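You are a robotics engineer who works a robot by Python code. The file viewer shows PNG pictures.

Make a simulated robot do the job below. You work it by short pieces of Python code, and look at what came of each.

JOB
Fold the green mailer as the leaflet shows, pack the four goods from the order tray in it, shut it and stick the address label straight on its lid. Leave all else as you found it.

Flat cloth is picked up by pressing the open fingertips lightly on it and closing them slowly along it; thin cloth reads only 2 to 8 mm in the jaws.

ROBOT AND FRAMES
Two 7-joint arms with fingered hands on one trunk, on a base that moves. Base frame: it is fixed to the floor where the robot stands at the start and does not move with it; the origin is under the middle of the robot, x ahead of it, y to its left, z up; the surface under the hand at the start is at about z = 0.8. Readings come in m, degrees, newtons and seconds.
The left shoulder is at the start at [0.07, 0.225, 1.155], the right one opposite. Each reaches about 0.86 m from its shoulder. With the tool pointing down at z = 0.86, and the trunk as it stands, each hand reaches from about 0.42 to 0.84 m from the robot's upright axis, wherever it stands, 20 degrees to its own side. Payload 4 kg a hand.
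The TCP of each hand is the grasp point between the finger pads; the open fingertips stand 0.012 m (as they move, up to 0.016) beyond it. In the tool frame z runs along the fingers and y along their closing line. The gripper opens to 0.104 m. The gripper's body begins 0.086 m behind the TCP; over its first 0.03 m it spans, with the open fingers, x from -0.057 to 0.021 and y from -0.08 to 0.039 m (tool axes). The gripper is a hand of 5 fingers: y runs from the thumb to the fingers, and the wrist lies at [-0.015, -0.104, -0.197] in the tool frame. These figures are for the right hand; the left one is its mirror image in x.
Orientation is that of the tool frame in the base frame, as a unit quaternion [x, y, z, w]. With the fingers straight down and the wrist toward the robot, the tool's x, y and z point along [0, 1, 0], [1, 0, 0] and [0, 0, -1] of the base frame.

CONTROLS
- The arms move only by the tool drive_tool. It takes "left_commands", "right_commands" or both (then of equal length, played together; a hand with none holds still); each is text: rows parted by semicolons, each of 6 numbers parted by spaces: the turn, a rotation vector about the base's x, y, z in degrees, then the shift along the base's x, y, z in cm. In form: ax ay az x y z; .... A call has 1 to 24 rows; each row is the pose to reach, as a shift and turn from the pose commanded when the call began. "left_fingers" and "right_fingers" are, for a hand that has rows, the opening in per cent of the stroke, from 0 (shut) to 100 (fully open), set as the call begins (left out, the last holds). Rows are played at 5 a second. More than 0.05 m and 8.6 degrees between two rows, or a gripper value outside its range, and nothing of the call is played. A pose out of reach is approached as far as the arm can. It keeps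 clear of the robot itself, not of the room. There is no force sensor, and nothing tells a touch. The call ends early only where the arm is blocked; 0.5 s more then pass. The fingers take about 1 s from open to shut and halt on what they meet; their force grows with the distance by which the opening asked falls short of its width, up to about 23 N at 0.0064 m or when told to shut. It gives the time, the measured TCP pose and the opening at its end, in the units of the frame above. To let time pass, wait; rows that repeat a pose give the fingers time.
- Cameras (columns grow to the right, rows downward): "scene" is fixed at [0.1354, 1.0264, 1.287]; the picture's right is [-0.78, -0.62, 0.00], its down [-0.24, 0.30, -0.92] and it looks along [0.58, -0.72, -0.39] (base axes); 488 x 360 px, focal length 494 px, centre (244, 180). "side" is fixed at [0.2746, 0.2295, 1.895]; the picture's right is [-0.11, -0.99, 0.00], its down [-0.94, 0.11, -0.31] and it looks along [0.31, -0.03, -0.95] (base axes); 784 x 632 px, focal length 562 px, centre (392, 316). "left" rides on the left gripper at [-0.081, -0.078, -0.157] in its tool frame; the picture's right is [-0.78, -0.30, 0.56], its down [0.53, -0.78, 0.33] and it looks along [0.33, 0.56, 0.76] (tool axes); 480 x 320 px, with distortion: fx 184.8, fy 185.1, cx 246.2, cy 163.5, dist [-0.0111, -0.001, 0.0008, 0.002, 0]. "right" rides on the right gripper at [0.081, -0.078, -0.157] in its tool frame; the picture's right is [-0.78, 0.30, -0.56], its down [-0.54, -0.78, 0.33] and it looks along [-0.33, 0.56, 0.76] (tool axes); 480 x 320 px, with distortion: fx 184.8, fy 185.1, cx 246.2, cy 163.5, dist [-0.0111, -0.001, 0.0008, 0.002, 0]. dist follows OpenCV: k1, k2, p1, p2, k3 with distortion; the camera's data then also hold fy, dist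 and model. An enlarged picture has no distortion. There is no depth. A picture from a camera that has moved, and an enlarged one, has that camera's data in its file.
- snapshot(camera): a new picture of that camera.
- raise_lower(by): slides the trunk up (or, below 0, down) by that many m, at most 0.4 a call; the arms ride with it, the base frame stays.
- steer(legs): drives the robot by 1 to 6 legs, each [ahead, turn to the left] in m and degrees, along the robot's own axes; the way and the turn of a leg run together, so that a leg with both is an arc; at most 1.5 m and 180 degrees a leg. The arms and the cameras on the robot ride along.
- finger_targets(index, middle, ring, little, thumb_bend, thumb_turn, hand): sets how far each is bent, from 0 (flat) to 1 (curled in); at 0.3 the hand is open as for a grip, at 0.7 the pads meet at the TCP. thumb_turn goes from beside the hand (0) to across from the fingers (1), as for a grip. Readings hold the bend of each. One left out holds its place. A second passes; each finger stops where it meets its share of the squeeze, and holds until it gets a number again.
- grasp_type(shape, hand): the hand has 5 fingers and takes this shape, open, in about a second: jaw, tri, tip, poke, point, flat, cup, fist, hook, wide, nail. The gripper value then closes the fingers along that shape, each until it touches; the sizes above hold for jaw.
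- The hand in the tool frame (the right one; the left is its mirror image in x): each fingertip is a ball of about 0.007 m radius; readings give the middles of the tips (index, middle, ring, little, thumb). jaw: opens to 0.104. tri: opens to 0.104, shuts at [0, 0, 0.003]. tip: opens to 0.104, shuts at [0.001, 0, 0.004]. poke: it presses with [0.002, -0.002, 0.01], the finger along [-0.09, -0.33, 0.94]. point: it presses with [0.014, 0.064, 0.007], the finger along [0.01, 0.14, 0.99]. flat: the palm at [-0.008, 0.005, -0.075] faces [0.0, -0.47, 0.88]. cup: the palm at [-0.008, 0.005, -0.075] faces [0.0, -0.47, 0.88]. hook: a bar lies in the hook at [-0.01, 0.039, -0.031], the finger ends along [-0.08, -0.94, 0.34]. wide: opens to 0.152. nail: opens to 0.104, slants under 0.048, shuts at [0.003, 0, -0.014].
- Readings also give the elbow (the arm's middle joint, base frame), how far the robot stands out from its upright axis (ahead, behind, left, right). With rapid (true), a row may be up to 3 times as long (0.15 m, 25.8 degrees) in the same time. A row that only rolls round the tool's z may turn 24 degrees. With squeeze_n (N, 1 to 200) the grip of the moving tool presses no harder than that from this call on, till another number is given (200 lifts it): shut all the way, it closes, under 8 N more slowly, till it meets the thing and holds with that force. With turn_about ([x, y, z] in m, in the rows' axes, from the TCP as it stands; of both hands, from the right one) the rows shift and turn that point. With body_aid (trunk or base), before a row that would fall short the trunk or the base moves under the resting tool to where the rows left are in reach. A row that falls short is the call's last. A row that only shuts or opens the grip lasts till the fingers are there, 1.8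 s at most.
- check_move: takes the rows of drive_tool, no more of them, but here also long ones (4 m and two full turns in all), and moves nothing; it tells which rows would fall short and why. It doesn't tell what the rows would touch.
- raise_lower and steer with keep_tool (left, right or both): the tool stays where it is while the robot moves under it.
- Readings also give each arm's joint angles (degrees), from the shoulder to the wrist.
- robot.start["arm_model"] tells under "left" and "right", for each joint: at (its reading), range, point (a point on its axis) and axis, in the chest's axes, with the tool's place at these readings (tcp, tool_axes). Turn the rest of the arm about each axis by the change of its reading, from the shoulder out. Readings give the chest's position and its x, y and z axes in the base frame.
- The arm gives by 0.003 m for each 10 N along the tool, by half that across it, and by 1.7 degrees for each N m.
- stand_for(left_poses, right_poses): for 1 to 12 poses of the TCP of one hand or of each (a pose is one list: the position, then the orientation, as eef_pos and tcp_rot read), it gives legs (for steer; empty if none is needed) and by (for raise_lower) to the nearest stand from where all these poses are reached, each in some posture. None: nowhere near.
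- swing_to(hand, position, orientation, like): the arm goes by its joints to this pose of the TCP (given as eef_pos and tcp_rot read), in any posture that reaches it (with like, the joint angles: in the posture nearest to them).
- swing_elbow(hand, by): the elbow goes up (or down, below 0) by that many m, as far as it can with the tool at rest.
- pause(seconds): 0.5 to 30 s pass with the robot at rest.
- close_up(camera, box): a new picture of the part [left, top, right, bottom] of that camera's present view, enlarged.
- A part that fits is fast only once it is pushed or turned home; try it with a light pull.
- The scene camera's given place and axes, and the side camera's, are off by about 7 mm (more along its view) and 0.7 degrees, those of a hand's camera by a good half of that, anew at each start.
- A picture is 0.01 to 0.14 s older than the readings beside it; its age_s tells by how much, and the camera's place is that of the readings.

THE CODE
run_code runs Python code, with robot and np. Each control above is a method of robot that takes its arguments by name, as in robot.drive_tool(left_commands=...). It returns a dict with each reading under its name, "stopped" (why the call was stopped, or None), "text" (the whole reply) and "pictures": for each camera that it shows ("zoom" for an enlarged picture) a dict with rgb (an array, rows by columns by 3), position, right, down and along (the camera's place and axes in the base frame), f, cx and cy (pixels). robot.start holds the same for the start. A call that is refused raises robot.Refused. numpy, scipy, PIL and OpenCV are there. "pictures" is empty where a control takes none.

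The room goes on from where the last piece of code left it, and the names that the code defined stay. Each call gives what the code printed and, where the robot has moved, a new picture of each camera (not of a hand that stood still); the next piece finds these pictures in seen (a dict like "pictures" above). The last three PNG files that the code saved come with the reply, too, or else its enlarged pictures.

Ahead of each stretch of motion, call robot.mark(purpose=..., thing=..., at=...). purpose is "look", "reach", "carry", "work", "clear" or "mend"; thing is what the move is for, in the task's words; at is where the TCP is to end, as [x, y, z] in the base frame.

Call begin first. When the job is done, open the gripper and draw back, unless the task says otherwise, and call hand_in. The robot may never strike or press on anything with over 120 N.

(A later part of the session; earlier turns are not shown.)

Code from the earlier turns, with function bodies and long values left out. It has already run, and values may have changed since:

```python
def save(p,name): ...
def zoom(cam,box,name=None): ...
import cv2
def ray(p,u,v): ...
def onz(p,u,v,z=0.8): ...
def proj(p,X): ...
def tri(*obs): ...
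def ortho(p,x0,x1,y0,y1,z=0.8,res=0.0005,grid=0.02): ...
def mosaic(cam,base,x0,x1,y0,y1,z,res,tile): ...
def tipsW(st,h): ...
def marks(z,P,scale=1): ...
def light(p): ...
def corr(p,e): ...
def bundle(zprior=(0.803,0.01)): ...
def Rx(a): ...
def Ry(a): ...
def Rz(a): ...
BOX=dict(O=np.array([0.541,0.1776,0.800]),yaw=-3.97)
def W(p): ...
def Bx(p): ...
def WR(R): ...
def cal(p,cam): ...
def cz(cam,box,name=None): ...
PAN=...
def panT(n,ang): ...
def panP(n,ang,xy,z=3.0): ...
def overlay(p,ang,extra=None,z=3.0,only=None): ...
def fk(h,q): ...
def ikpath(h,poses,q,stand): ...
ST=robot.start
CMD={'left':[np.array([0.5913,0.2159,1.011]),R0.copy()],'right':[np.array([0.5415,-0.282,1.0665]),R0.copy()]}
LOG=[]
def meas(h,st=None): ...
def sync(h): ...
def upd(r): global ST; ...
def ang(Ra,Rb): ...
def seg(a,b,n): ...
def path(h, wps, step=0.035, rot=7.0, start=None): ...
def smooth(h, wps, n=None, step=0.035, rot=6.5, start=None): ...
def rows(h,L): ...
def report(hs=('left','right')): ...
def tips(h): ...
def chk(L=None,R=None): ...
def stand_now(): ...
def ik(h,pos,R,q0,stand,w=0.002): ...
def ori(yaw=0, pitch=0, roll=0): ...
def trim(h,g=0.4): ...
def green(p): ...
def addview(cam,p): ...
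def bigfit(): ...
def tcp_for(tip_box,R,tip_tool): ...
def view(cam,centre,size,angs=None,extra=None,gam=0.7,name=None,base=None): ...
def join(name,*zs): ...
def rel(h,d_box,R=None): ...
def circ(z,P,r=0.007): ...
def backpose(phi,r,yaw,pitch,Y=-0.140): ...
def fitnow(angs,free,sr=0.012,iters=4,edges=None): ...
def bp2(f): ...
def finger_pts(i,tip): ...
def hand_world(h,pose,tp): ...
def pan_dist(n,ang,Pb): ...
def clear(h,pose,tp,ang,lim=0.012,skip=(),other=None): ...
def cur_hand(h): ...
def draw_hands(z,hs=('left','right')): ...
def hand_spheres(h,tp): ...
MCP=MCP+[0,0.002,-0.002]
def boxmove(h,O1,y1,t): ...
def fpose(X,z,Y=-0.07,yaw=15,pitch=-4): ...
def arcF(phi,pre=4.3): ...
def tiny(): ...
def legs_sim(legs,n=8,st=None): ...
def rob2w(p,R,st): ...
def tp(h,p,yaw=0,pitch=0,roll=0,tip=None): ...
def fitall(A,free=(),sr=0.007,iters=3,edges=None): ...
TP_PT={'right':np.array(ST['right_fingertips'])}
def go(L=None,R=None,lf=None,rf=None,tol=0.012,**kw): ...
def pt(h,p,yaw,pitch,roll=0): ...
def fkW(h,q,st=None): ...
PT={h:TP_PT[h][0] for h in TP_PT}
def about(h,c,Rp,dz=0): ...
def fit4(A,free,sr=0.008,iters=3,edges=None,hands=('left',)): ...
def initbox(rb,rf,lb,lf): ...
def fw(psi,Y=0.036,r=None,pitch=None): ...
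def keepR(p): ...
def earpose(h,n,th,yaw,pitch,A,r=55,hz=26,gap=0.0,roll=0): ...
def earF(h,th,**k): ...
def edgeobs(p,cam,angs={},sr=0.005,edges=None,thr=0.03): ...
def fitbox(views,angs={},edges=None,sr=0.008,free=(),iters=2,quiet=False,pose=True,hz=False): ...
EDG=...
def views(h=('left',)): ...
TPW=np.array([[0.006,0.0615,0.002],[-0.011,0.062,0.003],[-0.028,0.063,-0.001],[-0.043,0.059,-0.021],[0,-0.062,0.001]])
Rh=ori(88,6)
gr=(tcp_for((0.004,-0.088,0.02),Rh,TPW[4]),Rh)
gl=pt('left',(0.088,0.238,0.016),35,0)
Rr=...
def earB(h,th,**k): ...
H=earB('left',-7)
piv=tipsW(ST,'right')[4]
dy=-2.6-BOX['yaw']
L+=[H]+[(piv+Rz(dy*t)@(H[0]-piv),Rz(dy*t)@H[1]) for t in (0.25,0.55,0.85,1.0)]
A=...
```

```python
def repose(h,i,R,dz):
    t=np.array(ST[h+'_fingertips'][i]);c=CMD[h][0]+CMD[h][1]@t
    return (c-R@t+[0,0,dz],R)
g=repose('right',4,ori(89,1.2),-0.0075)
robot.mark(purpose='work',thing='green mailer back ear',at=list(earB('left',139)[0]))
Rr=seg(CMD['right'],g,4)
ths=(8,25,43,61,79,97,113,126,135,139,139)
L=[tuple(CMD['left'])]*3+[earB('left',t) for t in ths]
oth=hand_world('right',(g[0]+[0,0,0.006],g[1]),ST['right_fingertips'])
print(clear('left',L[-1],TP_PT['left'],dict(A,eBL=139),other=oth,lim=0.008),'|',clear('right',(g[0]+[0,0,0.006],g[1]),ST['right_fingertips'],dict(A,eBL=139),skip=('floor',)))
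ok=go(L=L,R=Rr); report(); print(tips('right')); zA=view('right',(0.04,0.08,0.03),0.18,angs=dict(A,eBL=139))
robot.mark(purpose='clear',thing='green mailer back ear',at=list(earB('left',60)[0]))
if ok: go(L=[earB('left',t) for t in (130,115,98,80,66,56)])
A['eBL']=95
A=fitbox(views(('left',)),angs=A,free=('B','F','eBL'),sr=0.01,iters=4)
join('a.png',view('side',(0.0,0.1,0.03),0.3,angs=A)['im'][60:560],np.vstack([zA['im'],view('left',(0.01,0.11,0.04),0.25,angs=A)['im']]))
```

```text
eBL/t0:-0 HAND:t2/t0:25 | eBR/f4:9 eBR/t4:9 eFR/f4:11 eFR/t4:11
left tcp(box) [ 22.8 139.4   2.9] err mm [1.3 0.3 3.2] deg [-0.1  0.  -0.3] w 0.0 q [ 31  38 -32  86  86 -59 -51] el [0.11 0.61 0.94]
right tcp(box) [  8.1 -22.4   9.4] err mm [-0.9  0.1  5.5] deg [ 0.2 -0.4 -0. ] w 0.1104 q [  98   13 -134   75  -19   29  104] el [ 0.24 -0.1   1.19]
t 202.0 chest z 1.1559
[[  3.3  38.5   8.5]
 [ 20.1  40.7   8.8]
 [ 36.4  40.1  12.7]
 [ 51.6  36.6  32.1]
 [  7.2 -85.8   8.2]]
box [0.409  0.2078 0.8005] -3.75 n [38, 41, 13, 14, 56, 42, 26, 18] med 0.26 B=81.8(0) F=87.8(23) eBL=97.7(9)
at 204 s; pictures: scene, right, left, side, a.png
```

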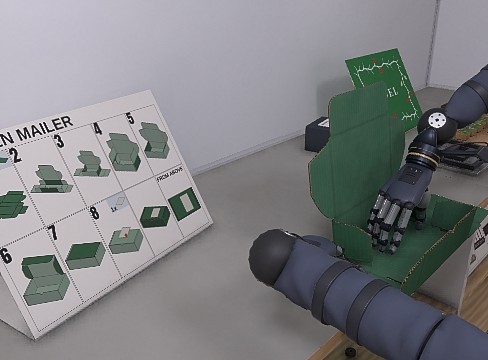

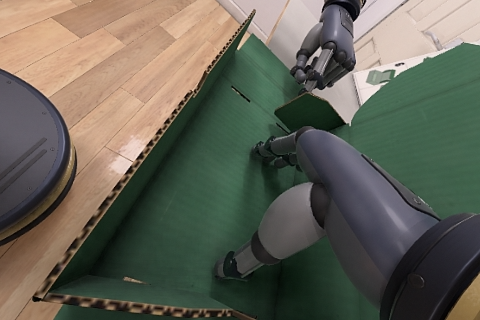

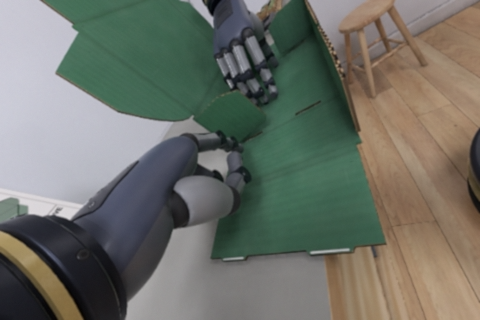

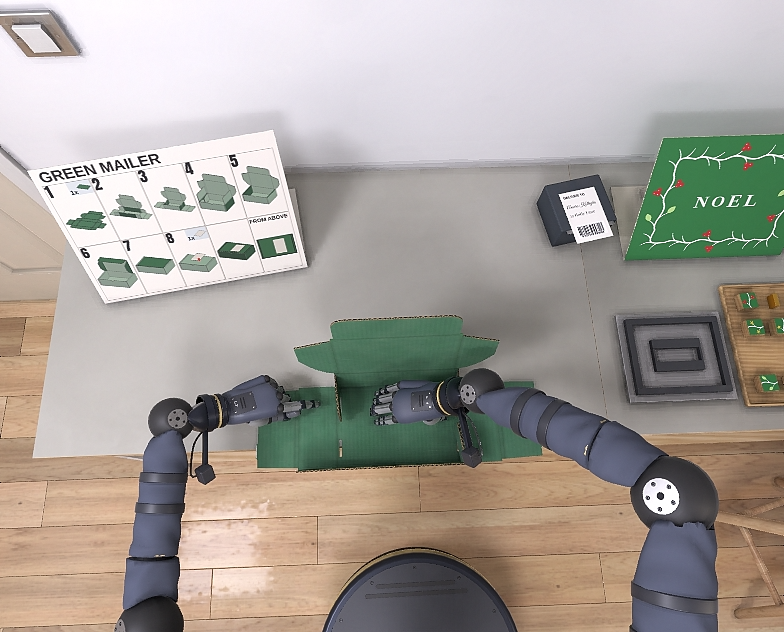

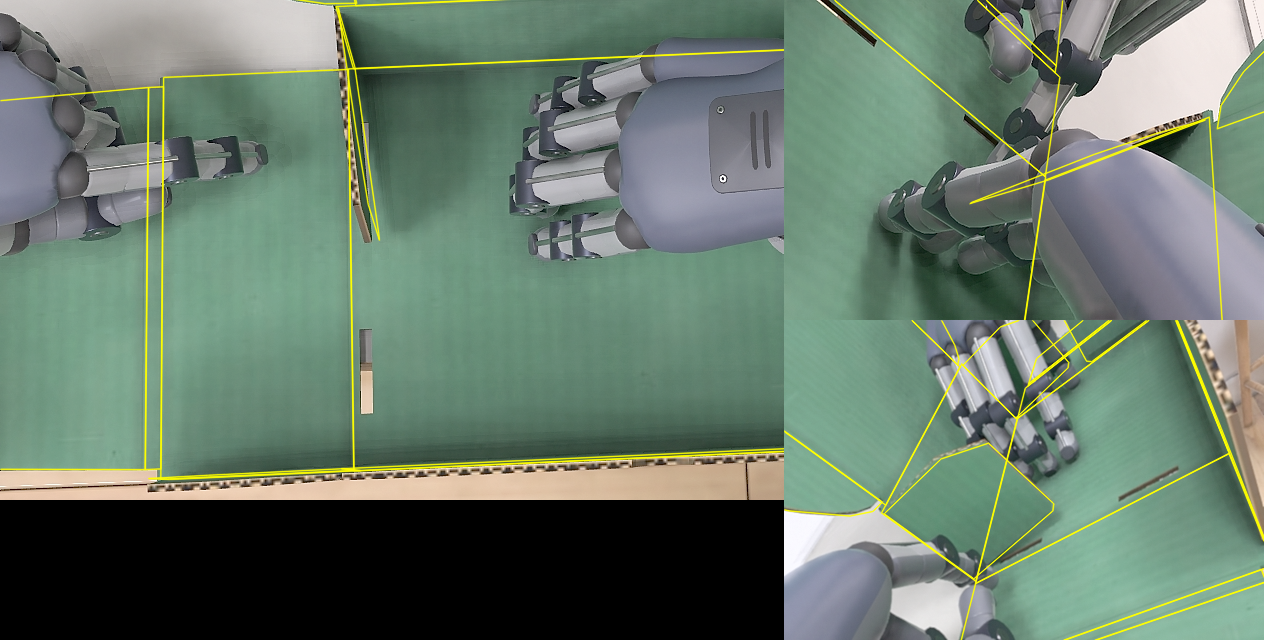

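```python
def earF(h,th,**k): return earpose(h,'eF'+h[0].upper(),th,np.interp(th,[0,140],[50,76]),np.interp(th,[0,140],[22,16]),A,hz=np.interp(th,[0,60,125],[28,22,13]),r=56,**k)
L=smooth('left',[pt('left',(-0.02,0.23,0.04),65,20),pt('left',(-0.115,0.25,0.04),52,22),earF('left',-45),earF('left',-14)],step=0.028)
ths=(2,20,38,56,74,92,109,123,133,138,138); L2=[earF('left',t) for t in ths]; oth=cur_hand('right')
bad=[clear('left',p,TP_PT['left'],A,lim=0.005) for p in L]; print(bad)
for t,p in list(zip(ths,L2))[::2]: print(t,clear('left',p,TP_PT['left'],dict(A,eFL=t),other=oth,lim=0.008))
txt=robot.check_move(left_commands=rows('left',(L+L2)[:24]))['text']; print(txt[:100])
if not any(bad) and txt.startswith('every'):
    robot.mark(purpose='reach',thing='green mailer front ear',at=list(L[-1][0]))
    ok=go(L=L)
    robot.mark(purpose='work',thing='green mailer front ear',at=list(L2[-1][0]))
    ok=ok and go(L=L2); report()
    robot.mark(purpose='clear',thing='green mailer front ear',at=list(earF('left',60)[0]))
    if ok: go(L=[earF('left',t) for t in (130,115,98,80,66,56)])
    A['eFL']=95
    A=fitbox(views(('left','right')),angs=A,free=('B','F','eBL','eFL'),sr=0.008,iters=4)
join('a.png',view('side',(0.0,0.1,0.03),0.3,angs=A)['im'][60:560],np.vstack([view('right',(0.0,0.11,0.03),0.2,angs=A)['im'],view('left',(0.0,0.11,0.04),0.25,angs=A)['im']]))
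```

```text
['', '', '', '', '', '', '', '', '', '']
2 eFL/t0:0 eFL/f0:6
38 eFL/t0:0
74 eFL/t0:0
109 eFL/t0:-0
133 eFL/t0:-0 eFL/f0:6 HAND:t0/t0:43
138 eFL/t0:-0 eFL/f0:5 floor/t0:8 HAND:t0/t0:42
every row is in reach
left fingertips at the last pose, as now bent (base frame): [[0.383, 0.29, 0.8
left tcp(box) [-32.9 141.1  -0.3] err mm [ 2.  -0.5 -0.2] deg [ 0.  -0.1  0.1] w 0.0958 q [ 28  42 -31  91  93 -65 -60] el [0.09 0.63 0.94]
right tcp(box) [  8.3 -21.9   9.7] err mm [-0.5  0.3  5.8] deg [ 0.5 -0.5  0.2] w 0.1087 q [  98   13 -134   75  -19   30  104] el [ 0.24 -0.1   1.19]
t 209.6 chest z 1.1563
box [0.4096 0.2077 0.8005] -3.8 n [44, 41, 30, 26, 61, 50, 46, 11, 21, 8] med 0.47 B=81.9(0) F=93.9(63) eBL=97.1(8) eFL=91.5(18)
at 211 s; pictures: scene, left, side, a.png
```

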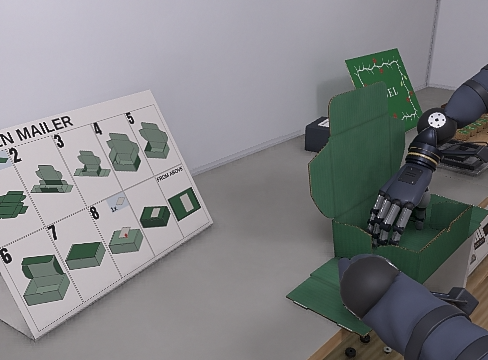

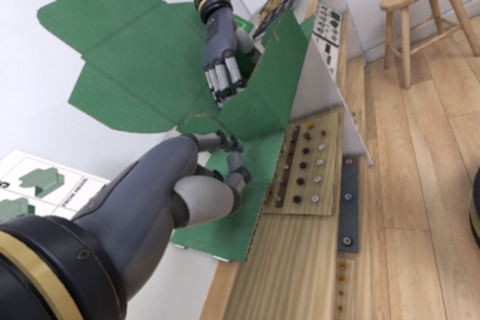

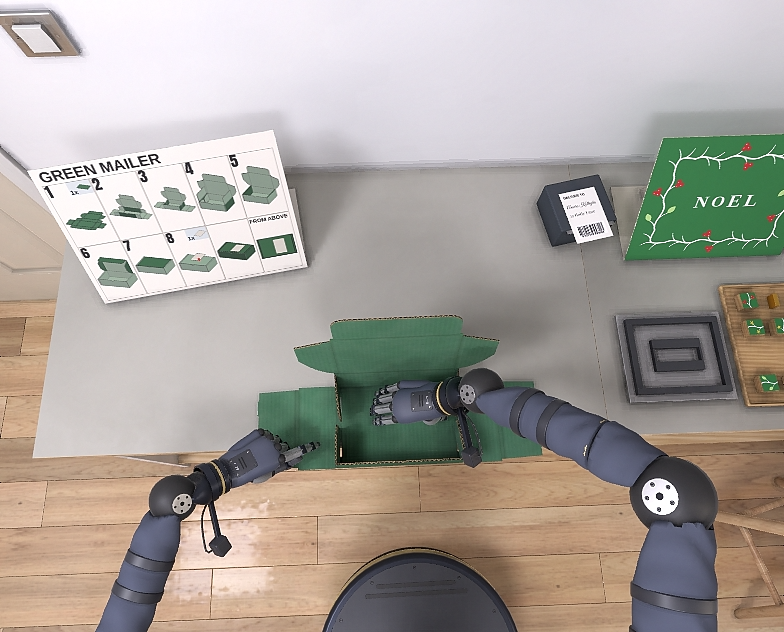

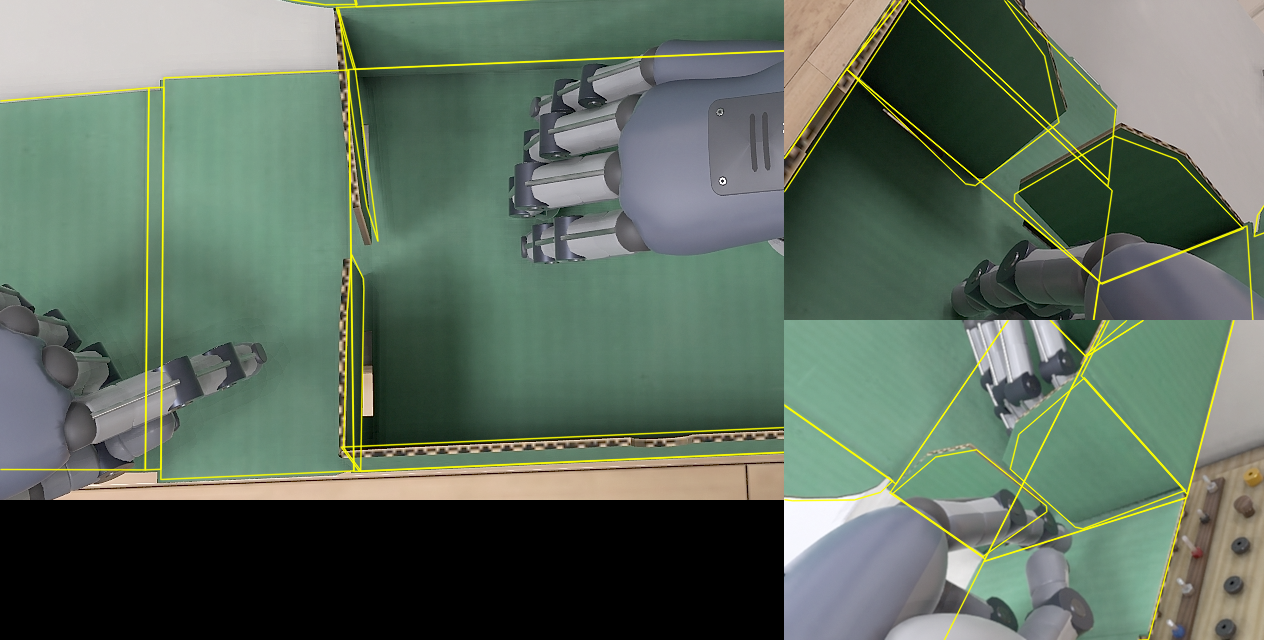

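```python
A.update(F=92.5,eFL=91,eBL=97)
g=pt('left',(-0.10,0.30,0.03),40,38)
L=smooth('left',[pt('left',(-0.06,0.22,0.06),55,26),pt('left',(-0.10,0.29,0.06),42,36),g],step=0.03)
print([clear('left',p,TP_PT['left'],A,lim=0.008) for p in L])
robot.mark(purpose='reach',thing='green mailer side wall',at=list(g[0]))
if go(L=L):
    trim('left',0.5); upd(robot.grasp_type(shape='tri',hand='left')); report(['left']); print(ST['left_fingertips'],ST['left_bend'],tips('left'))
# table edge in the mailer's frame
sd_=cal(robot.snapshot(camera='side')['pictures']['side'],'side')
z=view('side',(-0.05,0.27,0.0),0.14,angs=A); z['im']=marks(z,W(np.array([[x,0.30,0] for x in (-0.03,-0.04,-0.05)]))); join('a.png',z['im'][100:500])
```

```text
['', '', '', '', '', '', '']
left tcp(box) [-126.5  343.9   -9.5] err mm [ 0.9  0.3 -0.3] deg [ 0.1  0.  -0. ] w 0.0921 q [-27  43  20  97 124 -49 -88] el [-0.13  0.66  0.94]
t 214.1 chest z 1.1565
[[-0.0089, 0.0582, 0.0031], [0.0094, 0.0522, 0.0039], [0.0252, -0.0099, -0.0583], [0.0363, -0.0086, -0.0632], [-0.0006, -0.0557, 0.0033]] [0.31, 0.35, 0.97, 0.97, 0.34, 0.97] [[ -95.8  306.2   23.8]
 [ -87.2  323.    19.6]
 [-143.9  391.1   30.5]
 [-138.3  400.9   35.2]
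 [-158.9  370.5  -46.4]]
at 214 s; pictures: scene, left, side, a.png
```

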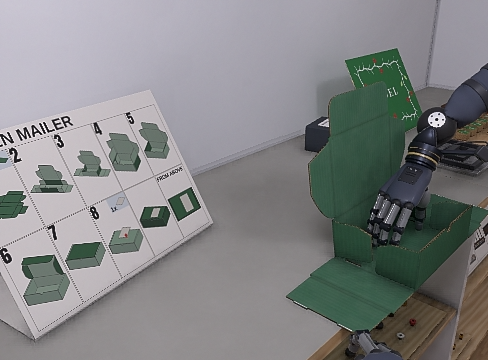

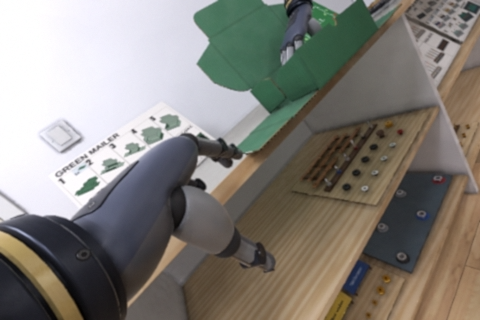

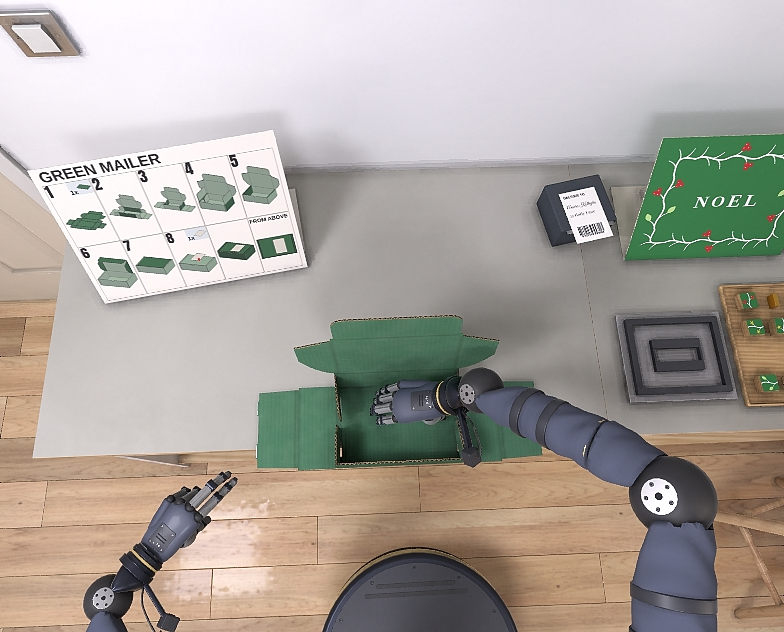

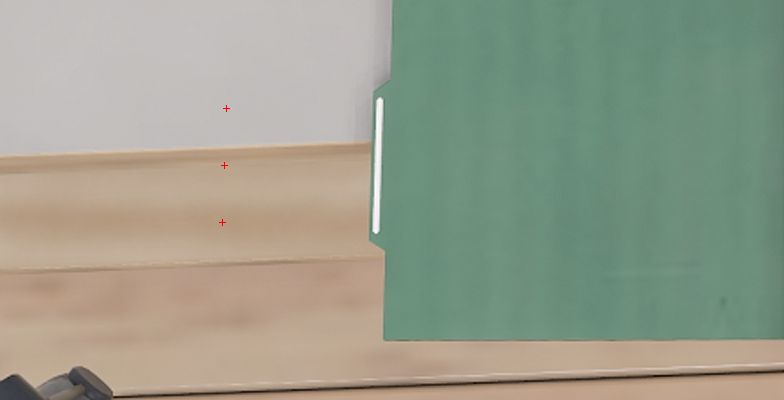

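```python
TRI={'left':np.array([[-0.0087,0.0585,0.003],[0.0092,0.058,0.004],[0.025,-0.01,-0.058],[0.0363,-0.0086,-0.063],[-0.0003,-0.059,0.0025]])}
TRI['right']=TRI['left']*[-1,1,1]
def sang(h,th,be=0):
    c=h[0].upper();return {'o'+c:th,'s'+c:be/2,'i'+c:be/2}
def sidepose(h,th,be,s,X,yaw,pitch,tip):
    sg=1 if h=='left' else -1
    c=panP('i'+h[0].upper(),sang(h,th,be),[(X,sg*(197.5+s))],z=-6.8)[0]
    return tp(h,c,yaw,pitch,0,tip=tip)
def lift(h,th,X0=-61): return sidepose(h,th,0,np.interp(th,[0,35,60,90],[67,66,58,50]),np.interp(th,[45,85],[X0,-24]),np.interp(th,[18,80],[55,86]),np.interp(th,[0,60,90],[45,46,48]),TRI[h][0])
def tablegap(h,pose,tips_,xe):
    P,r,t=hand_world(h,pose,tips_);Pb=Bx(P);d=np.hypot(np.maximum(0,xe-Pb[:,0]),np.maximum(0,Pb[:,2]))-r;i=d.argmin();return '%s:%.0f'%(t[i],d[i]*1e3)
oth=cur_hand('right')
pre=smooth('left',[tp('left',(-0.085,0.285,-0.022),50,44,0,TRI['left'][0]),lift('left',-7)],step=0.015)
ths=[-3,2,8,15,22,30,38,46,53,60,67,74,80,85,89,91]
L=pre+[lift('left',t) for t in ths]
print([(clear('left',p,TRI['left'],A,lim=0.006),tablegap('left',p,TRI['left'],-0.037)) for p in pre])
for t in ths[::2]: print(t,tablegap('left',lift('left',t),TRI['left'],-0.037),clear('left',lift('left',t),TRI['left'],dict(A,**sang('left',t+1)),other=oth,lim=0.008))
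print(len(L),robot.check_move(left_commands=rows('left',L[:24]))['text'][:200]); tiny()
```

```text
[('', 't1:42'), ('', 't1:37'), ('', 't1:32'), ('', 't1:27'), ('', 't1:21'), ('', 't1:14'), ('', 't1:8'), ('', 't1:2')]
-3 t1:2 iL/t0:-1 iL/f0:0 iL/t1:3 iL/f1:5
8 t1:9 iL/t0:0 iL/f0:2 iL/t1:4 iL/f1:7
22 t1:42 iL/t0:2 iL/f0:5 iL/t1:6
38 t4:44 iL/t0:3 iL/t1:7 iL/f0:8
53 t4:34 iL/t0:2 iL/t1:7
67 t4:34 iL/t0:2 iL/t1:5
80 t4:39 iL/t0:2 iL/t1:3
89 t4:39 iL/t0:2 iL/t1:3
24 every row is in reach
left fingertips at the last pose, as now bent (base frame): [[0.394, 0.334, 0.935], [0.412, 0.332, 0.935], [0.428, 0.423, 0.926], [0.44, 0.427, 0.928], [0.403, 0.413, 0.848]]
at 214 s; pictures: scene, side
```

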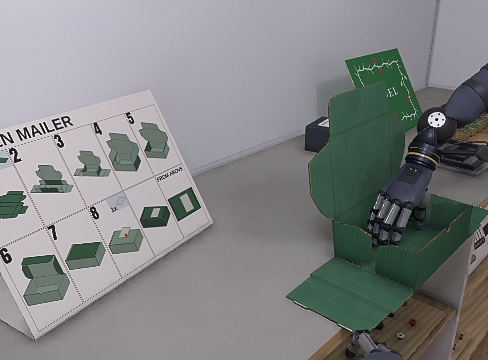

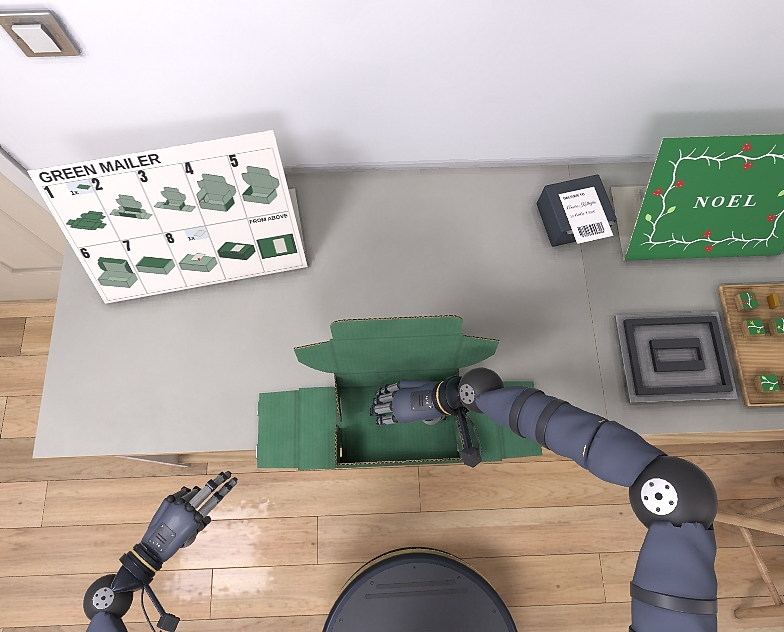

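```python
def lift(h,th,X0=-62): return sidepose(h,th,0,np.interp(th,[0,35,60,90],[65,64,58,50]),np.interp(th,[45,85],[X0,-24]),np.interp(th,[18,80],[50,86]),np.interp(th,[0,60,90],[45,46,48]),TRI[h][0])
pre=smooth('left',[tp('left',(-0.088,0.287,-0.03),48,44,0,TRI['left'][0]),lift('left',-9)],step=0.02)
robot.mark(purpose='work',thing='green mailer side wall',at=list(lift('left',90)[0]))
ok=go(L=pre+[lift('left',t) for t in (-5,0,6,13,20,28,36,44)]); report(); print(tips('left')[[0,1,4]])
A.update(oL=42,sL=3,iL=3)
E_s=EDG+[('oL',(77.8,125),(77.8,188)),('oL',(-77.8,125),(-77.8,188)),('oR',(77.8,-125),(77.8,-188)),('oR',(-77.8,-125),(-77.8,-188))]
A=fitbox(views(()),angs=A,free=('oL','iL'),sr=0.01,iters=3,edges=E_s)
join('a.png',view('scene',(0.0,0.17,0.05),0.3,angs=A),view('right',(-0.02,0.19,0.06),0.25,angs=A))
```

```text
left tcp(box) [-71.4 266.5  55. ] err mm [ 0.6 -2.5  0.3] deg [0.1 0.2 0.1] w 0.1011 q [  2  46   2  86 128 -70 -86] el [-0.01  0.67  0.93]
right tcp(box) [  8.9 -21.9  11.1] err mm [0.7 0.1 7.2] deg [-0.1 -0.4 -0. ] w 0.112 q [  98   13 -134   75  -19   29  104] el [ 0.24 -0.1   1.19]
t 217.6 chest z 1.155
[[-60.8 225.9  93.4]
 [-45.1 230.6  94.4]
 [-88.9 303.5  11.4]]
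box [0.4095 0.2075 0.8005] -3.69 n [52, 41, 54, 30, 64, 57] med 0.47 oL=37.1(21) iL=13.3(53)
at 218 s; pictures: scene, left, side, a.png
```

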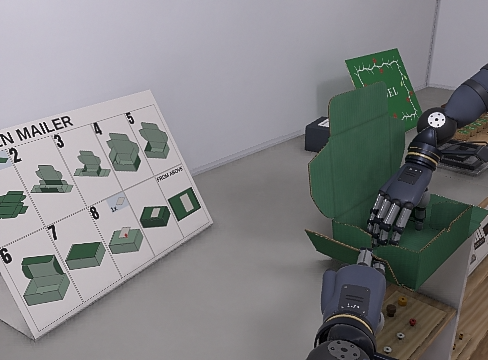

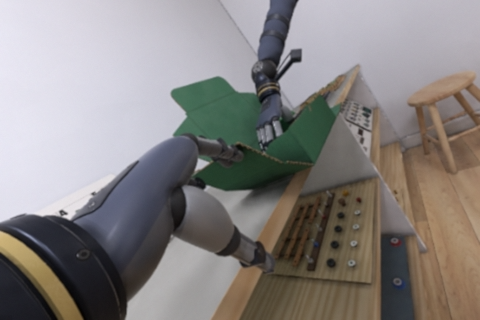

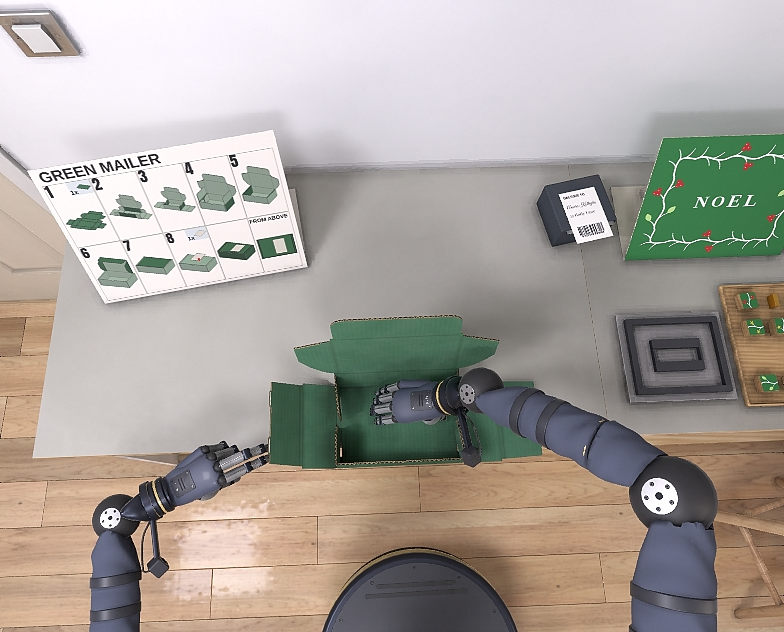

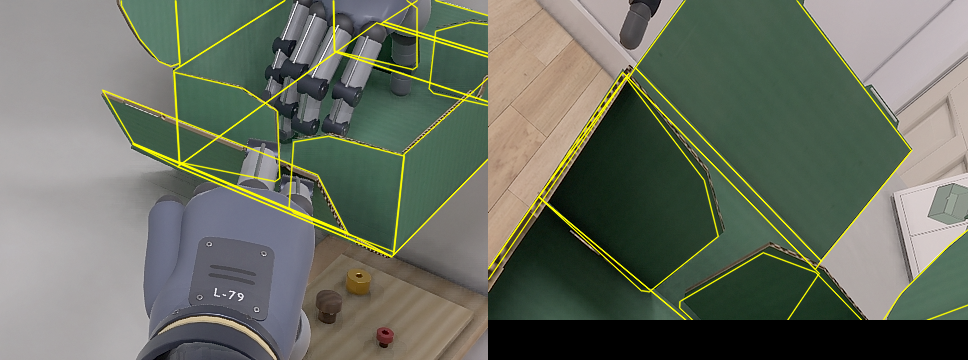

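```python
import inspect
for k,v in PAN.items(): print(k,v)
print(E_s)
report(); print(tips('left')); print(tips('right'))
z1=view('side',(0.03,0.05,0.03),0.62,angs=None)
z2=view('scene',(0,0.1,0.05),0.6,angs=None)
join('a.png',z1,z2)
pl=robot.snapshot(camera='left')['pictures']['left']; pr=robot.snapshot(camera='right')['pictures']['right']
join('b.png',cv2.resize(np.asarray(pl['rgb']).astype(np.uint8),None,fx=1.6,fy=1.6),cv2.resize(np.asarray(pr['rgb']).astype(np.uint8),None,fx=1.6,fy=1.6))
```

```text
floor (None, None, None, [(-78, -117.5), (78, -117.5), (78, 117.5), (-78, 117.5)])
F ('floor', (-78, 0), (0, 1, 0), [(-78, -115.4), (-78, 115.4), (-149.5, 115.4), (-149.5, -115.4)])
B ('floor', (78, 0), (0, -1, 0), [(78, -115.4), (78, 115.4), (149.5, 115.4), (149.5, -115.4)])
lid ('B', (149.5, 0), (0, -1, 0), [(149.5, -107.8), (149.5, 107.8), (299.7, 107.8), (299.7, -107.8)])
tuck ('lid', (299, 0), (0, -1, 0), [(299, -102.5), (299, 102.5), (350, 102.5), (362, 97), (366, 85), (366, -85), (362, -97), (350, -102.5)])
oL ('floor', (0, 117.5), (1, 0, 0), [(-77.8, 117.5), (77.8, 117.5), (77.8, 191.5), (-77.8, 191.5)])
sL ('oL', (0, 191.5), (1, 0, 0), [(-74, 191.5), (74, 191.5), (74, 197.5), (-74, 197.5)])
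iL ('sL', (0, 197.5), (1, 0, 0), [(-74, 197.5), (74, 197.5), (70.7, 269.3), (-70.7, 269.3)])
eFL ('F', (0, 114.7), (1, 0, 0), [(-80, 114.7), (-80, 184), (-83, 187.4), (-131.6, 187.4), (-144, 164), (-148, 114.7)])
eBL ('B', (0, 114.7), (1, 0, 0), [(80, 114.7), (80, 184), (83, 187.4), (131.6, 187.4), (144, 164), (148, 114.7)])
wL ('lid', (0, 107.3), (1, 0, 0), [(152, 107.3), (154, 119), (163, 133), (187, 154), (215.4, 171), (270.6, 171), (292, 107.3)])
oR ('floor', (0, -117.5), (-1, 0, 0), [(-77.8, -117.5), (77.8, -117.5), (77.8, -191.5), (-77.8, -191.5)])
sR ('oR', (0, -191.5), (-1, 0, 0), [(-74, -191.5), (74, -191.5), (74, -197.5), (-74, -197.5)])
iR ('sR', (0, -197.5), (-1, 0, 0), [(-74, -197.5), (74, -197.5), (70.7, -269.3), (-70.7, -269.3)])
eFR ('F', (0, -114.7), (-1, 0, 0), [(-80, -114.7), (-80, -184), (-83, -187.4), (-131.6, -187.4), (-144, -164), (-148, -114.7)])
eBR ('B', (0, -114.7), (-1, 0, 0), [(80, -114.7), (80, -184), (83, -187.4), (131.6, -187.4), (144, -164), (148, -114.7)])
wR ('lid', (0, -107.3), (-1, 0, 0), [(152, -107.3), (154, -119), (163, -133), (187, -154), (215.4, -171), (270.6, -171), (292, -107.3)])
[('tuck', (366, -80), (366, 80)), ('F', (-149.5, -110), (-149.5, -15)), ('F', (-149.5, 15), (-149.5, 110)), ('tuck', (303, 102.5), (345, 102.5)), ('wL', (292, 107.3), (270.6, 171)), ('wL', (270.6, 171), (215.4, 171)), ('eBL', (86, 187.4), (131.6, 187.4)), ('eFL', (-86, 187.4), (-131.6, 187.4)), ('eBL', (131.6, 187.4), (144, 164)), ('eFL', (-131.6, 187.4), (-144, 164)), ('iL', (74, 197.5), (70.7, 269.3)), ('iL', (-74, 197.5), (-70.7, 269.3)), ('iL', (-22, 269.3), (22, 269.3)), ('tuck', (303, -102.5), (345, -102.5)), ('wR', (292, -107.3), (270.6, -171)), ('wR', (270.6, -171), (215.4, -171)), ('eBR', (86, -187.4), (131.6, -187.4)), ('eFR', (-86, -187.4),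 (-131.6, -187.4)), ('eBR', (131.6, -187.4), (144, -164)), ('eFR', (-131.6, -187.4), (-144, -164)), ('iR', (74, -197.5), (70.7, -269.3)), ('iR', (-74, -197.5), (-70.7, -269.3)), ('iR', (-22, -269.3), (22, -269.3)), ('eFL', (-144, 164), (-148, 114.7)), ('eBL', (144, 164), (148, 114.7)), ('wL', (215.4, 171), (187, 154)), ('eFR', (-144, -164), (-148, -114.7)), ('eBR', (144, -164), (148, -114.7)), ('wR', (215.4, -171), (187, -154)), ('oL', (77.8, 125), (77.8, 188)), ('oL', (-77.8, 125), (-77.8, 188)), ('oR', (77.8, -125), (77.8, -188)), ('oR', (-77.8, -125), (-77.8, -188))]
left tcp(box) [-70.8 266.8  55. ] err mm [ 0.6 -2.5  0.3] deg [0.1 0.2 0.1] w 0.1011 q [  2  46   2  86 128 -70 -86] el [-0.01  0.67  0.93]
right tcp(box) [  8.9 -21.8  11.1] err mm [0.7 0.1 7.2] deg [-0.1 -0.4 -0. ] w 0.112 q [  98   13 -134   75  -19   29  104] el [ 0.24 -0.1   1.19]
t 217.6 chest z 1.155
[[-60.3 226.2  93.4]
 [-44.5 230.8  94.4]
 [-66.4 317.5  87.7]
 [-58.4 328.3  91.6]
 [-88.2 303.8  11.4]]
[[  4.7  39.3  11.6]
 [ 21.4  41.   10.3]
 [ 37.3  40.7  14.2]
 [ 52.5  37.2  33.5]
 [  7.6 -82.6   9.5]]
at 218 s; pictures: a.png, b.png
```

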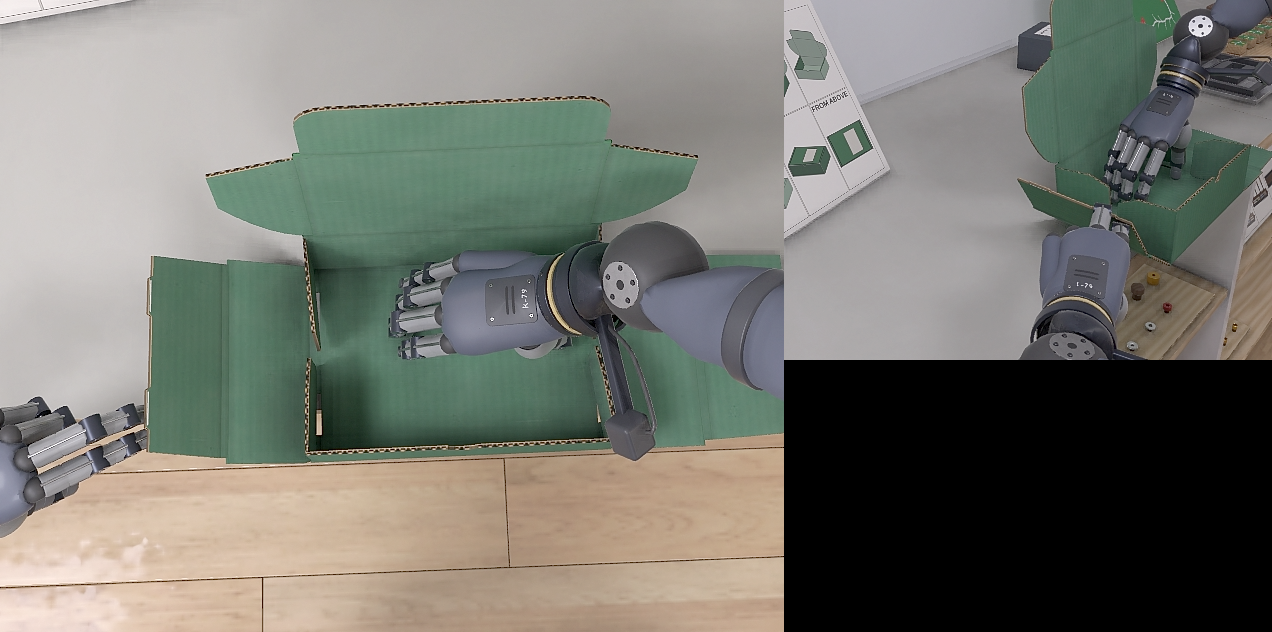

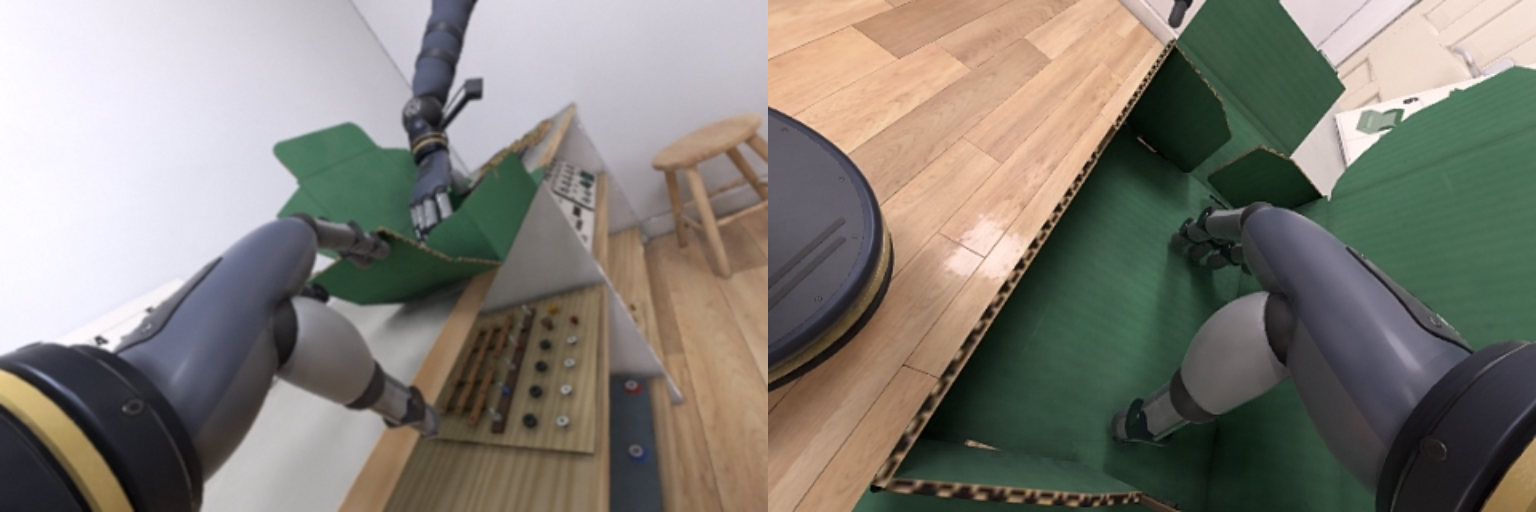

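```python
print(MCP)
for t in (53,60,67,74,80,85,89,91):
    P=lift('left',t); tp_=Bx(P[0]+TRI['left']@P[1].T)*1000
    print(t,tp_[[0,1,4]].round(0).tolist())
tiny()
```

```text
[[ 0.009  0.026 -0.066]
 [-0.01   0.03  -0.071]
 [-0.028  0.027 -0.072]
 [-0.045  0.02  -0.074]]
53 [[-54.0, 209.0, 109.0], [-37.0, 215.0, 108.0], [-74.0, 290.0, 25.0]]
60 [[-48.0, 195.0, 118.0], [-30.0, 199.0, 117.0], [-62.0, 276.0, 33.0]]
67 [[-41.0, 180.0, 124.0], [-23.0, 183.0, 123.0], [-49.0, 261.0, 40.0]]
74 [[-34.0, 164.0, 129.0], [-17.0, 166.0, 128.0], [-37.0, 245.0, 44.0]]
80 [[-29.0, 150.0, 132.0], [-11.0, 151.0, 131.0], [-26.0, 231.0, 46.0]]
85 [[-24.0, 139.0, 133.0], [-6.0, 140.0, 132.0], [-21.0, 219.0, 46.0]]
89 [[-24.0, 130.0, 133.0], [-6.0, 130.0, 132.0], [-21.0, 209.0, 46.0]]
91 [[-24.0, 125.0, 133.0], [-6.0, 126.0, 132.0], [-21.0, 204.0, 46.0]]
at 218 s; pictures: none, as the robot has not moved
```

```python
for be in (60,75,90,105,120,135,150):
    AA=dict(A);AA.update(sang('left',90,be))
    print(be,clear('right',meas('right'),ST['right_fingertips'],AA,lim=0.015,skip=('floor',)))
robot.mark(purpose='work',thing='left side wall',at=[float(x) for x in lift('left',91)[0]])
ok=go(L=path('left',[lift('left',t) for t in (53,60,67,74,80,85,89,91)],step=0.03))
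report(('left',));print(tips('left'))
z1=view('side',(0.03,0.05,0.03),0.62,angs=None)
z2=view('scene',(0,0.1,0.07),0.4,angs=None)
join('a.png',z1,z2)
```

```text
60 eBR/f4:13 eBR/t4:13 eFR/f4:13 eFR/t4:13
75 eBR/f4:13 eBR/t4:13 eFR/f4:13 eFR/t4:13
90 eBR/f4:13 eBR/t4:13 eFR/f4:13 eFR/t4:13
105 iL/f1:7 eBR/f4:13 eBR/t4:13 eFR/f4:13 eFR/t4:13 iL/f3:15 iL/t3:15
120 iL/f1:6 iL/t3:10 iL/t1:12 eBR/f4:13 eBR/t4:13 eFR/f4:13 eFR/t4:13
135 iL/f1:11 iL/t1:11 eBR/f4:13 eBR/t4:13 eFR/f4:13 eFR/t4:13
150 eBR/f4:13 eBR/t4:13 eFR/f4:13 eFR/t4:13
left tcp(box) [-17.8 164.6  92.5] err mm [ 0.2 -2.4  0.8] deg [0.2 0.4 0. ] w 0.102 q [ 30  36 -17  72 124 -85 -83] el [0.11 0.61 0.93]
t 219.8 chest z 1.1573
[[-22.8 125.2 129.2]
 [ -5.9 123.4 134.2]
 [  4.3 211.6 123.4]
 [ 15.7 219.  126.9]
 [-21.  203.6  47.3]]
at 220 s; pictures: scene, left, side, a.png
```

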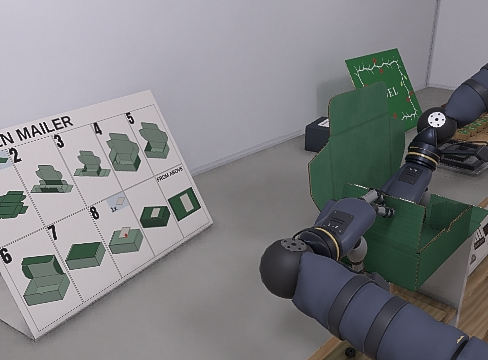

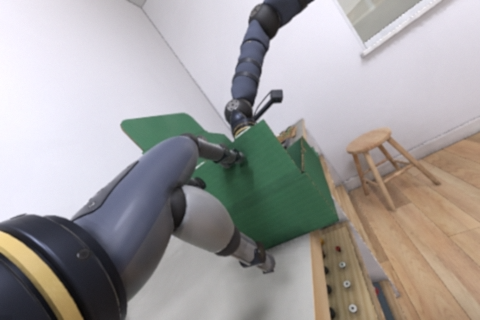

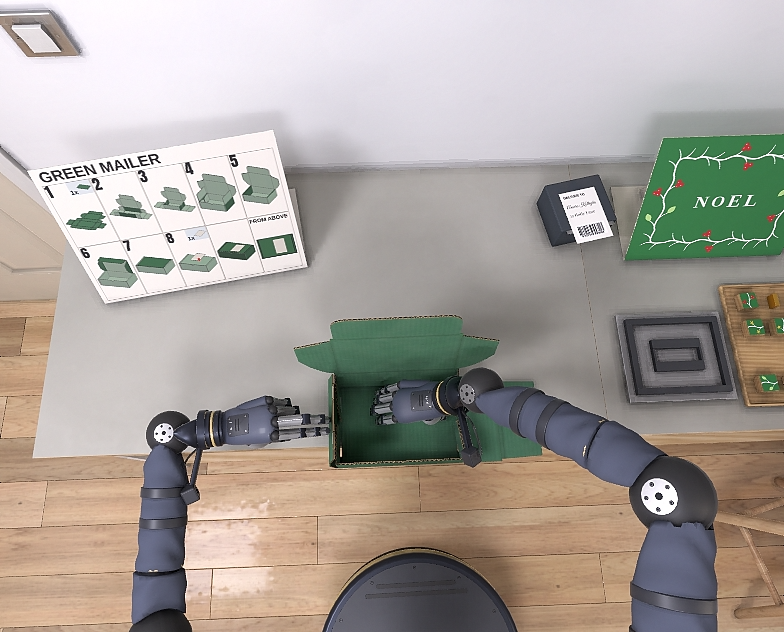

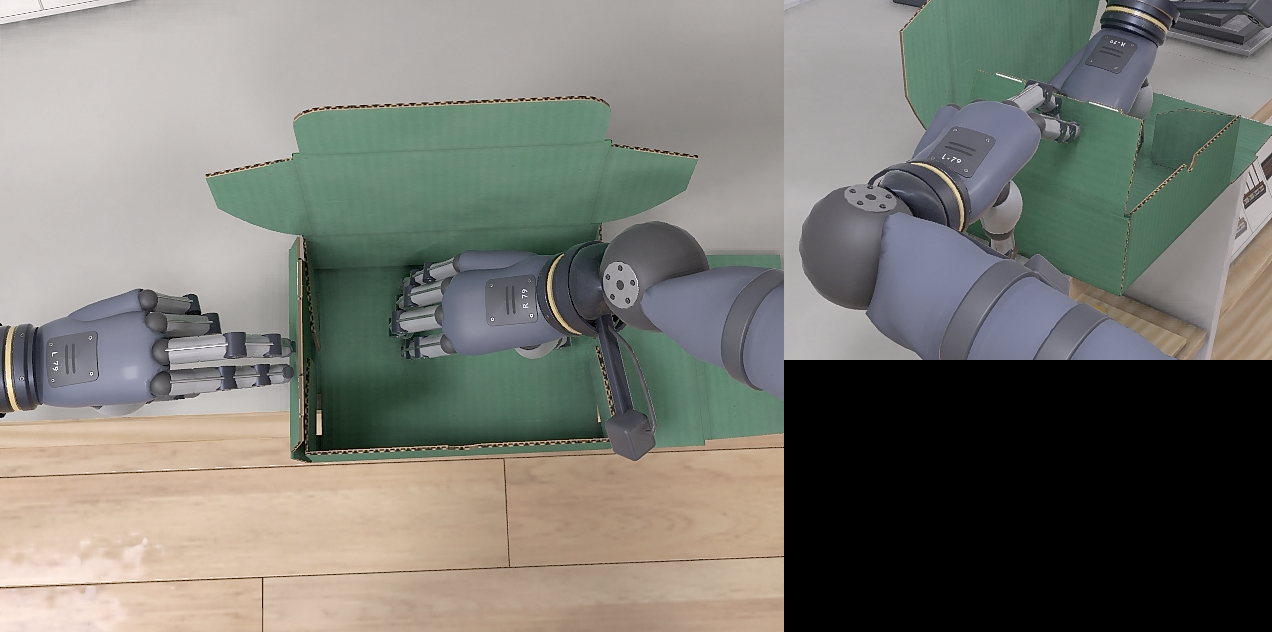

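```python
A.update({'oL':80,'sL':10,'iL':14})
V=views(('left','right'))
A=fitbox(V,angs=A,free=('oL','iL'),sr=0.008,iters=3,edges=E_s)
z1=view('scene',(-0.03,0.12,0.08),0.26,angs=A)
z2=view('right',(0,0.12,0.06),0.35,angs=A)
z3=view('left',(-0.03,0.12,0.07),0.35,angs=A)
join('a.png',z1,z2,z3)
z4=view('side',(0,0.12,0.07),0.25,angs=A)
join('b.png',z4)
```

```text
box [0.4099 0.2077 0.8005] -3.78 n [50, 41, 40, 30, 64, 36, 75, 53, 6, 10] med 0.45 oL=85.7(14) iL=5.1(44)
at 220 s; pictures: a.png, b.png
```

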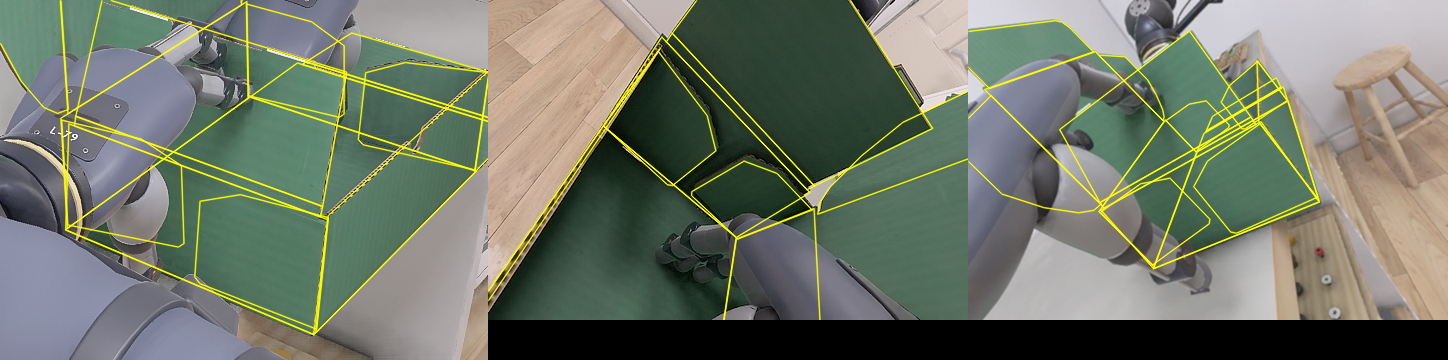

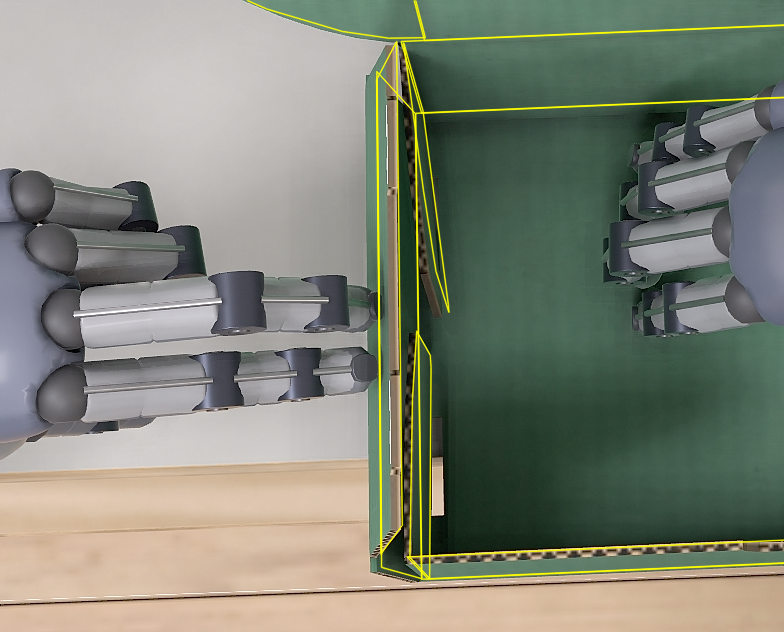

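```python
seenw=set()
for l in LOG:
    for h in ('left','right'):
        w=round(l[h+'_width'],3);t=np.array(l[h+'_fingertips'])
        key=(h,round(w/0.004),round(t[2,2],2))
        if key in seenw: continue
        seenw.add(key);print(h,w,(t[[0,1,2,4]]*1000).round(0).astype(int).tolist())
print([k for k in ST.keys()])
tiny()
```

```text
left 0.064 [[-7, 38, 5], [11, 39, 4], [27, 39, 0], [1, -39, 3]]
right 0.103 [[7, 57, 3], [-11, 60, 4], [-28, 59, 0], [0, -59, 2]]
left 0.061 [[-5, 38, 3], [11, 39, 4], [27, 39, 0], [0, -40, 2]]
right 0.103 [[0, 58, 4], [-9, -3, -43], [-25, -8, -50], [0, -59, 2]]
right 0.026 [[2, 20, -13], [-9, -4, -47], [-25, -7, -55], [2, -20, -15]]
right 0.041 [[1, 27, -14], [-9, -4, -47], [-25, -7, -55], [3, -27, -16]]
right 0.092 [[-1, 58, 2], [-9, -4, -47], [-25, -7, -55], [0, -59, 2]]
left 0.108 [[-6, 59, 3], [11, 73, 2], [29, 70, -5], [4, -63, 0]]
left 0.115 [[-7, 66, 1], [10, 73, 1], [29, 75, -4], [4, -63, 0]]
right 0.097 [[1, 57, 3], [-9, -4, -47], [-25, -7, -55], [1, -60, 2]]
right 0.099 [[-1, 61, 0], [-9, -4, -47], [-25, -7, -55], [1, -60, 2]]
right 0.027 [[2, 20, -14], [-9, -4, -47], [-25, -8, -56], [3, -20, -16]]
right 0.059 [[3, 21, -14], [-11, 7, -23], [-25, -8, -56], [16, -50, 2]]
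right 0.076 [[2, 21, -14], [-10, 37, -6], [-25, -8, -56], [43, -62, -5]]
right 0.107 [[2, 21, -14], [-10, 86, -8], [-25, -8, -56], [100, -41, -54]]
right 0.112 [[5, 28, -6], [-11, 6, 5], [-25, -8, -56], [100, -41, -53]]
right 0.122 [[4, 41, 0], [-12, 6, 5], [-25, -8, -56], [100, -41, -53]]
right 0.086 [[4, 41, 0], [-12, 2, 4], [-25, -8, -56], [0, -60, 2]]
left 0.114 [[-6, 62, 2], [7, 71, 3], [29, 75, -4], [5, -66, -2]]
right 0.015 [[6, 0, -27], [-9, -4, -47], [-25, -7, -56], [1, -28, -15]]
right 0.019 [[4, -14, -45], [-9, -4, -47], [-25, -7, -56], [2, -28, -15]]
left 0.098 [[-6, 54, 4], [11, 59, 4], [28, 60, 0], [0, -60, 1]]
right 0.09 [[0, 50, 4], [-9, -4, -47], [-25, -7, -56], [0, -61, 1]]
right 0.0 [[14, 65, -1], [-10, -7, -55], [-25, -11, -57], [18, 33, -27]]
left 0.091 [[-6, 58, 3], [11, 59, 5], [28, 60, 0], [-1, -55, 1]]
left 0.109 [[-8, 65, 0], [11, 72, 1], [28, 73, -5], [1, -59, 3]]
right 0.127 [[6, 81, -14], [-11, 76, -8], [-27, 74, -11], [1, -81, -11]]
left 0.0 [[-12, 59, 3], [9, -7, -55], [25, -10, -59], [-18, 33, -27]]
right 0.152 [[6, 82, -15], [-11, 83, -14], [-27, 84, -17], [0, -84, -16]]
right 0.108 [[6, 59, 2], [-11, 62, 2], [-27, 63, -2], [0, -62, 0]]
left 0.096 [[-14, 63, 0], [10, -7, -57], [24, -10, -62], [-18, 31, -27]]
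right 0.111 [[6, 59, 2], [-11, 62, 2], [-27, 63, -2], [0, -63, -1]]
left 0.092 [[-9, 58, 3], [9, 52, 4], [25, -10, -58], [-1, -56, 3]]
left 0.101 [[-8, 56, 3], [9, 59, 4], [25, -8, -54], [0, -60, 1]]
['stopped', 'text', 'clock', 'left_eef_pos', 'left_tcp_rot', 'left_width', 'left_shape', 'left_bend', 'left_fingertips', 'left_joint angles', 'left_elbow', 'right_eef_pos', 'right_tcp_rot', 'right_width', 'right_shape', 'right_bend', 'right_fingertips', 'right_joint angles', 'right_elbow', "left joints allow a turn about the tool's z of", 'trunk travel left (down, up)', 'robot x, y, heading', 'stands out', 'chest position', 'chest axes', 'pictures']
at 220 s; pictures: none, as the robot has not moved
```

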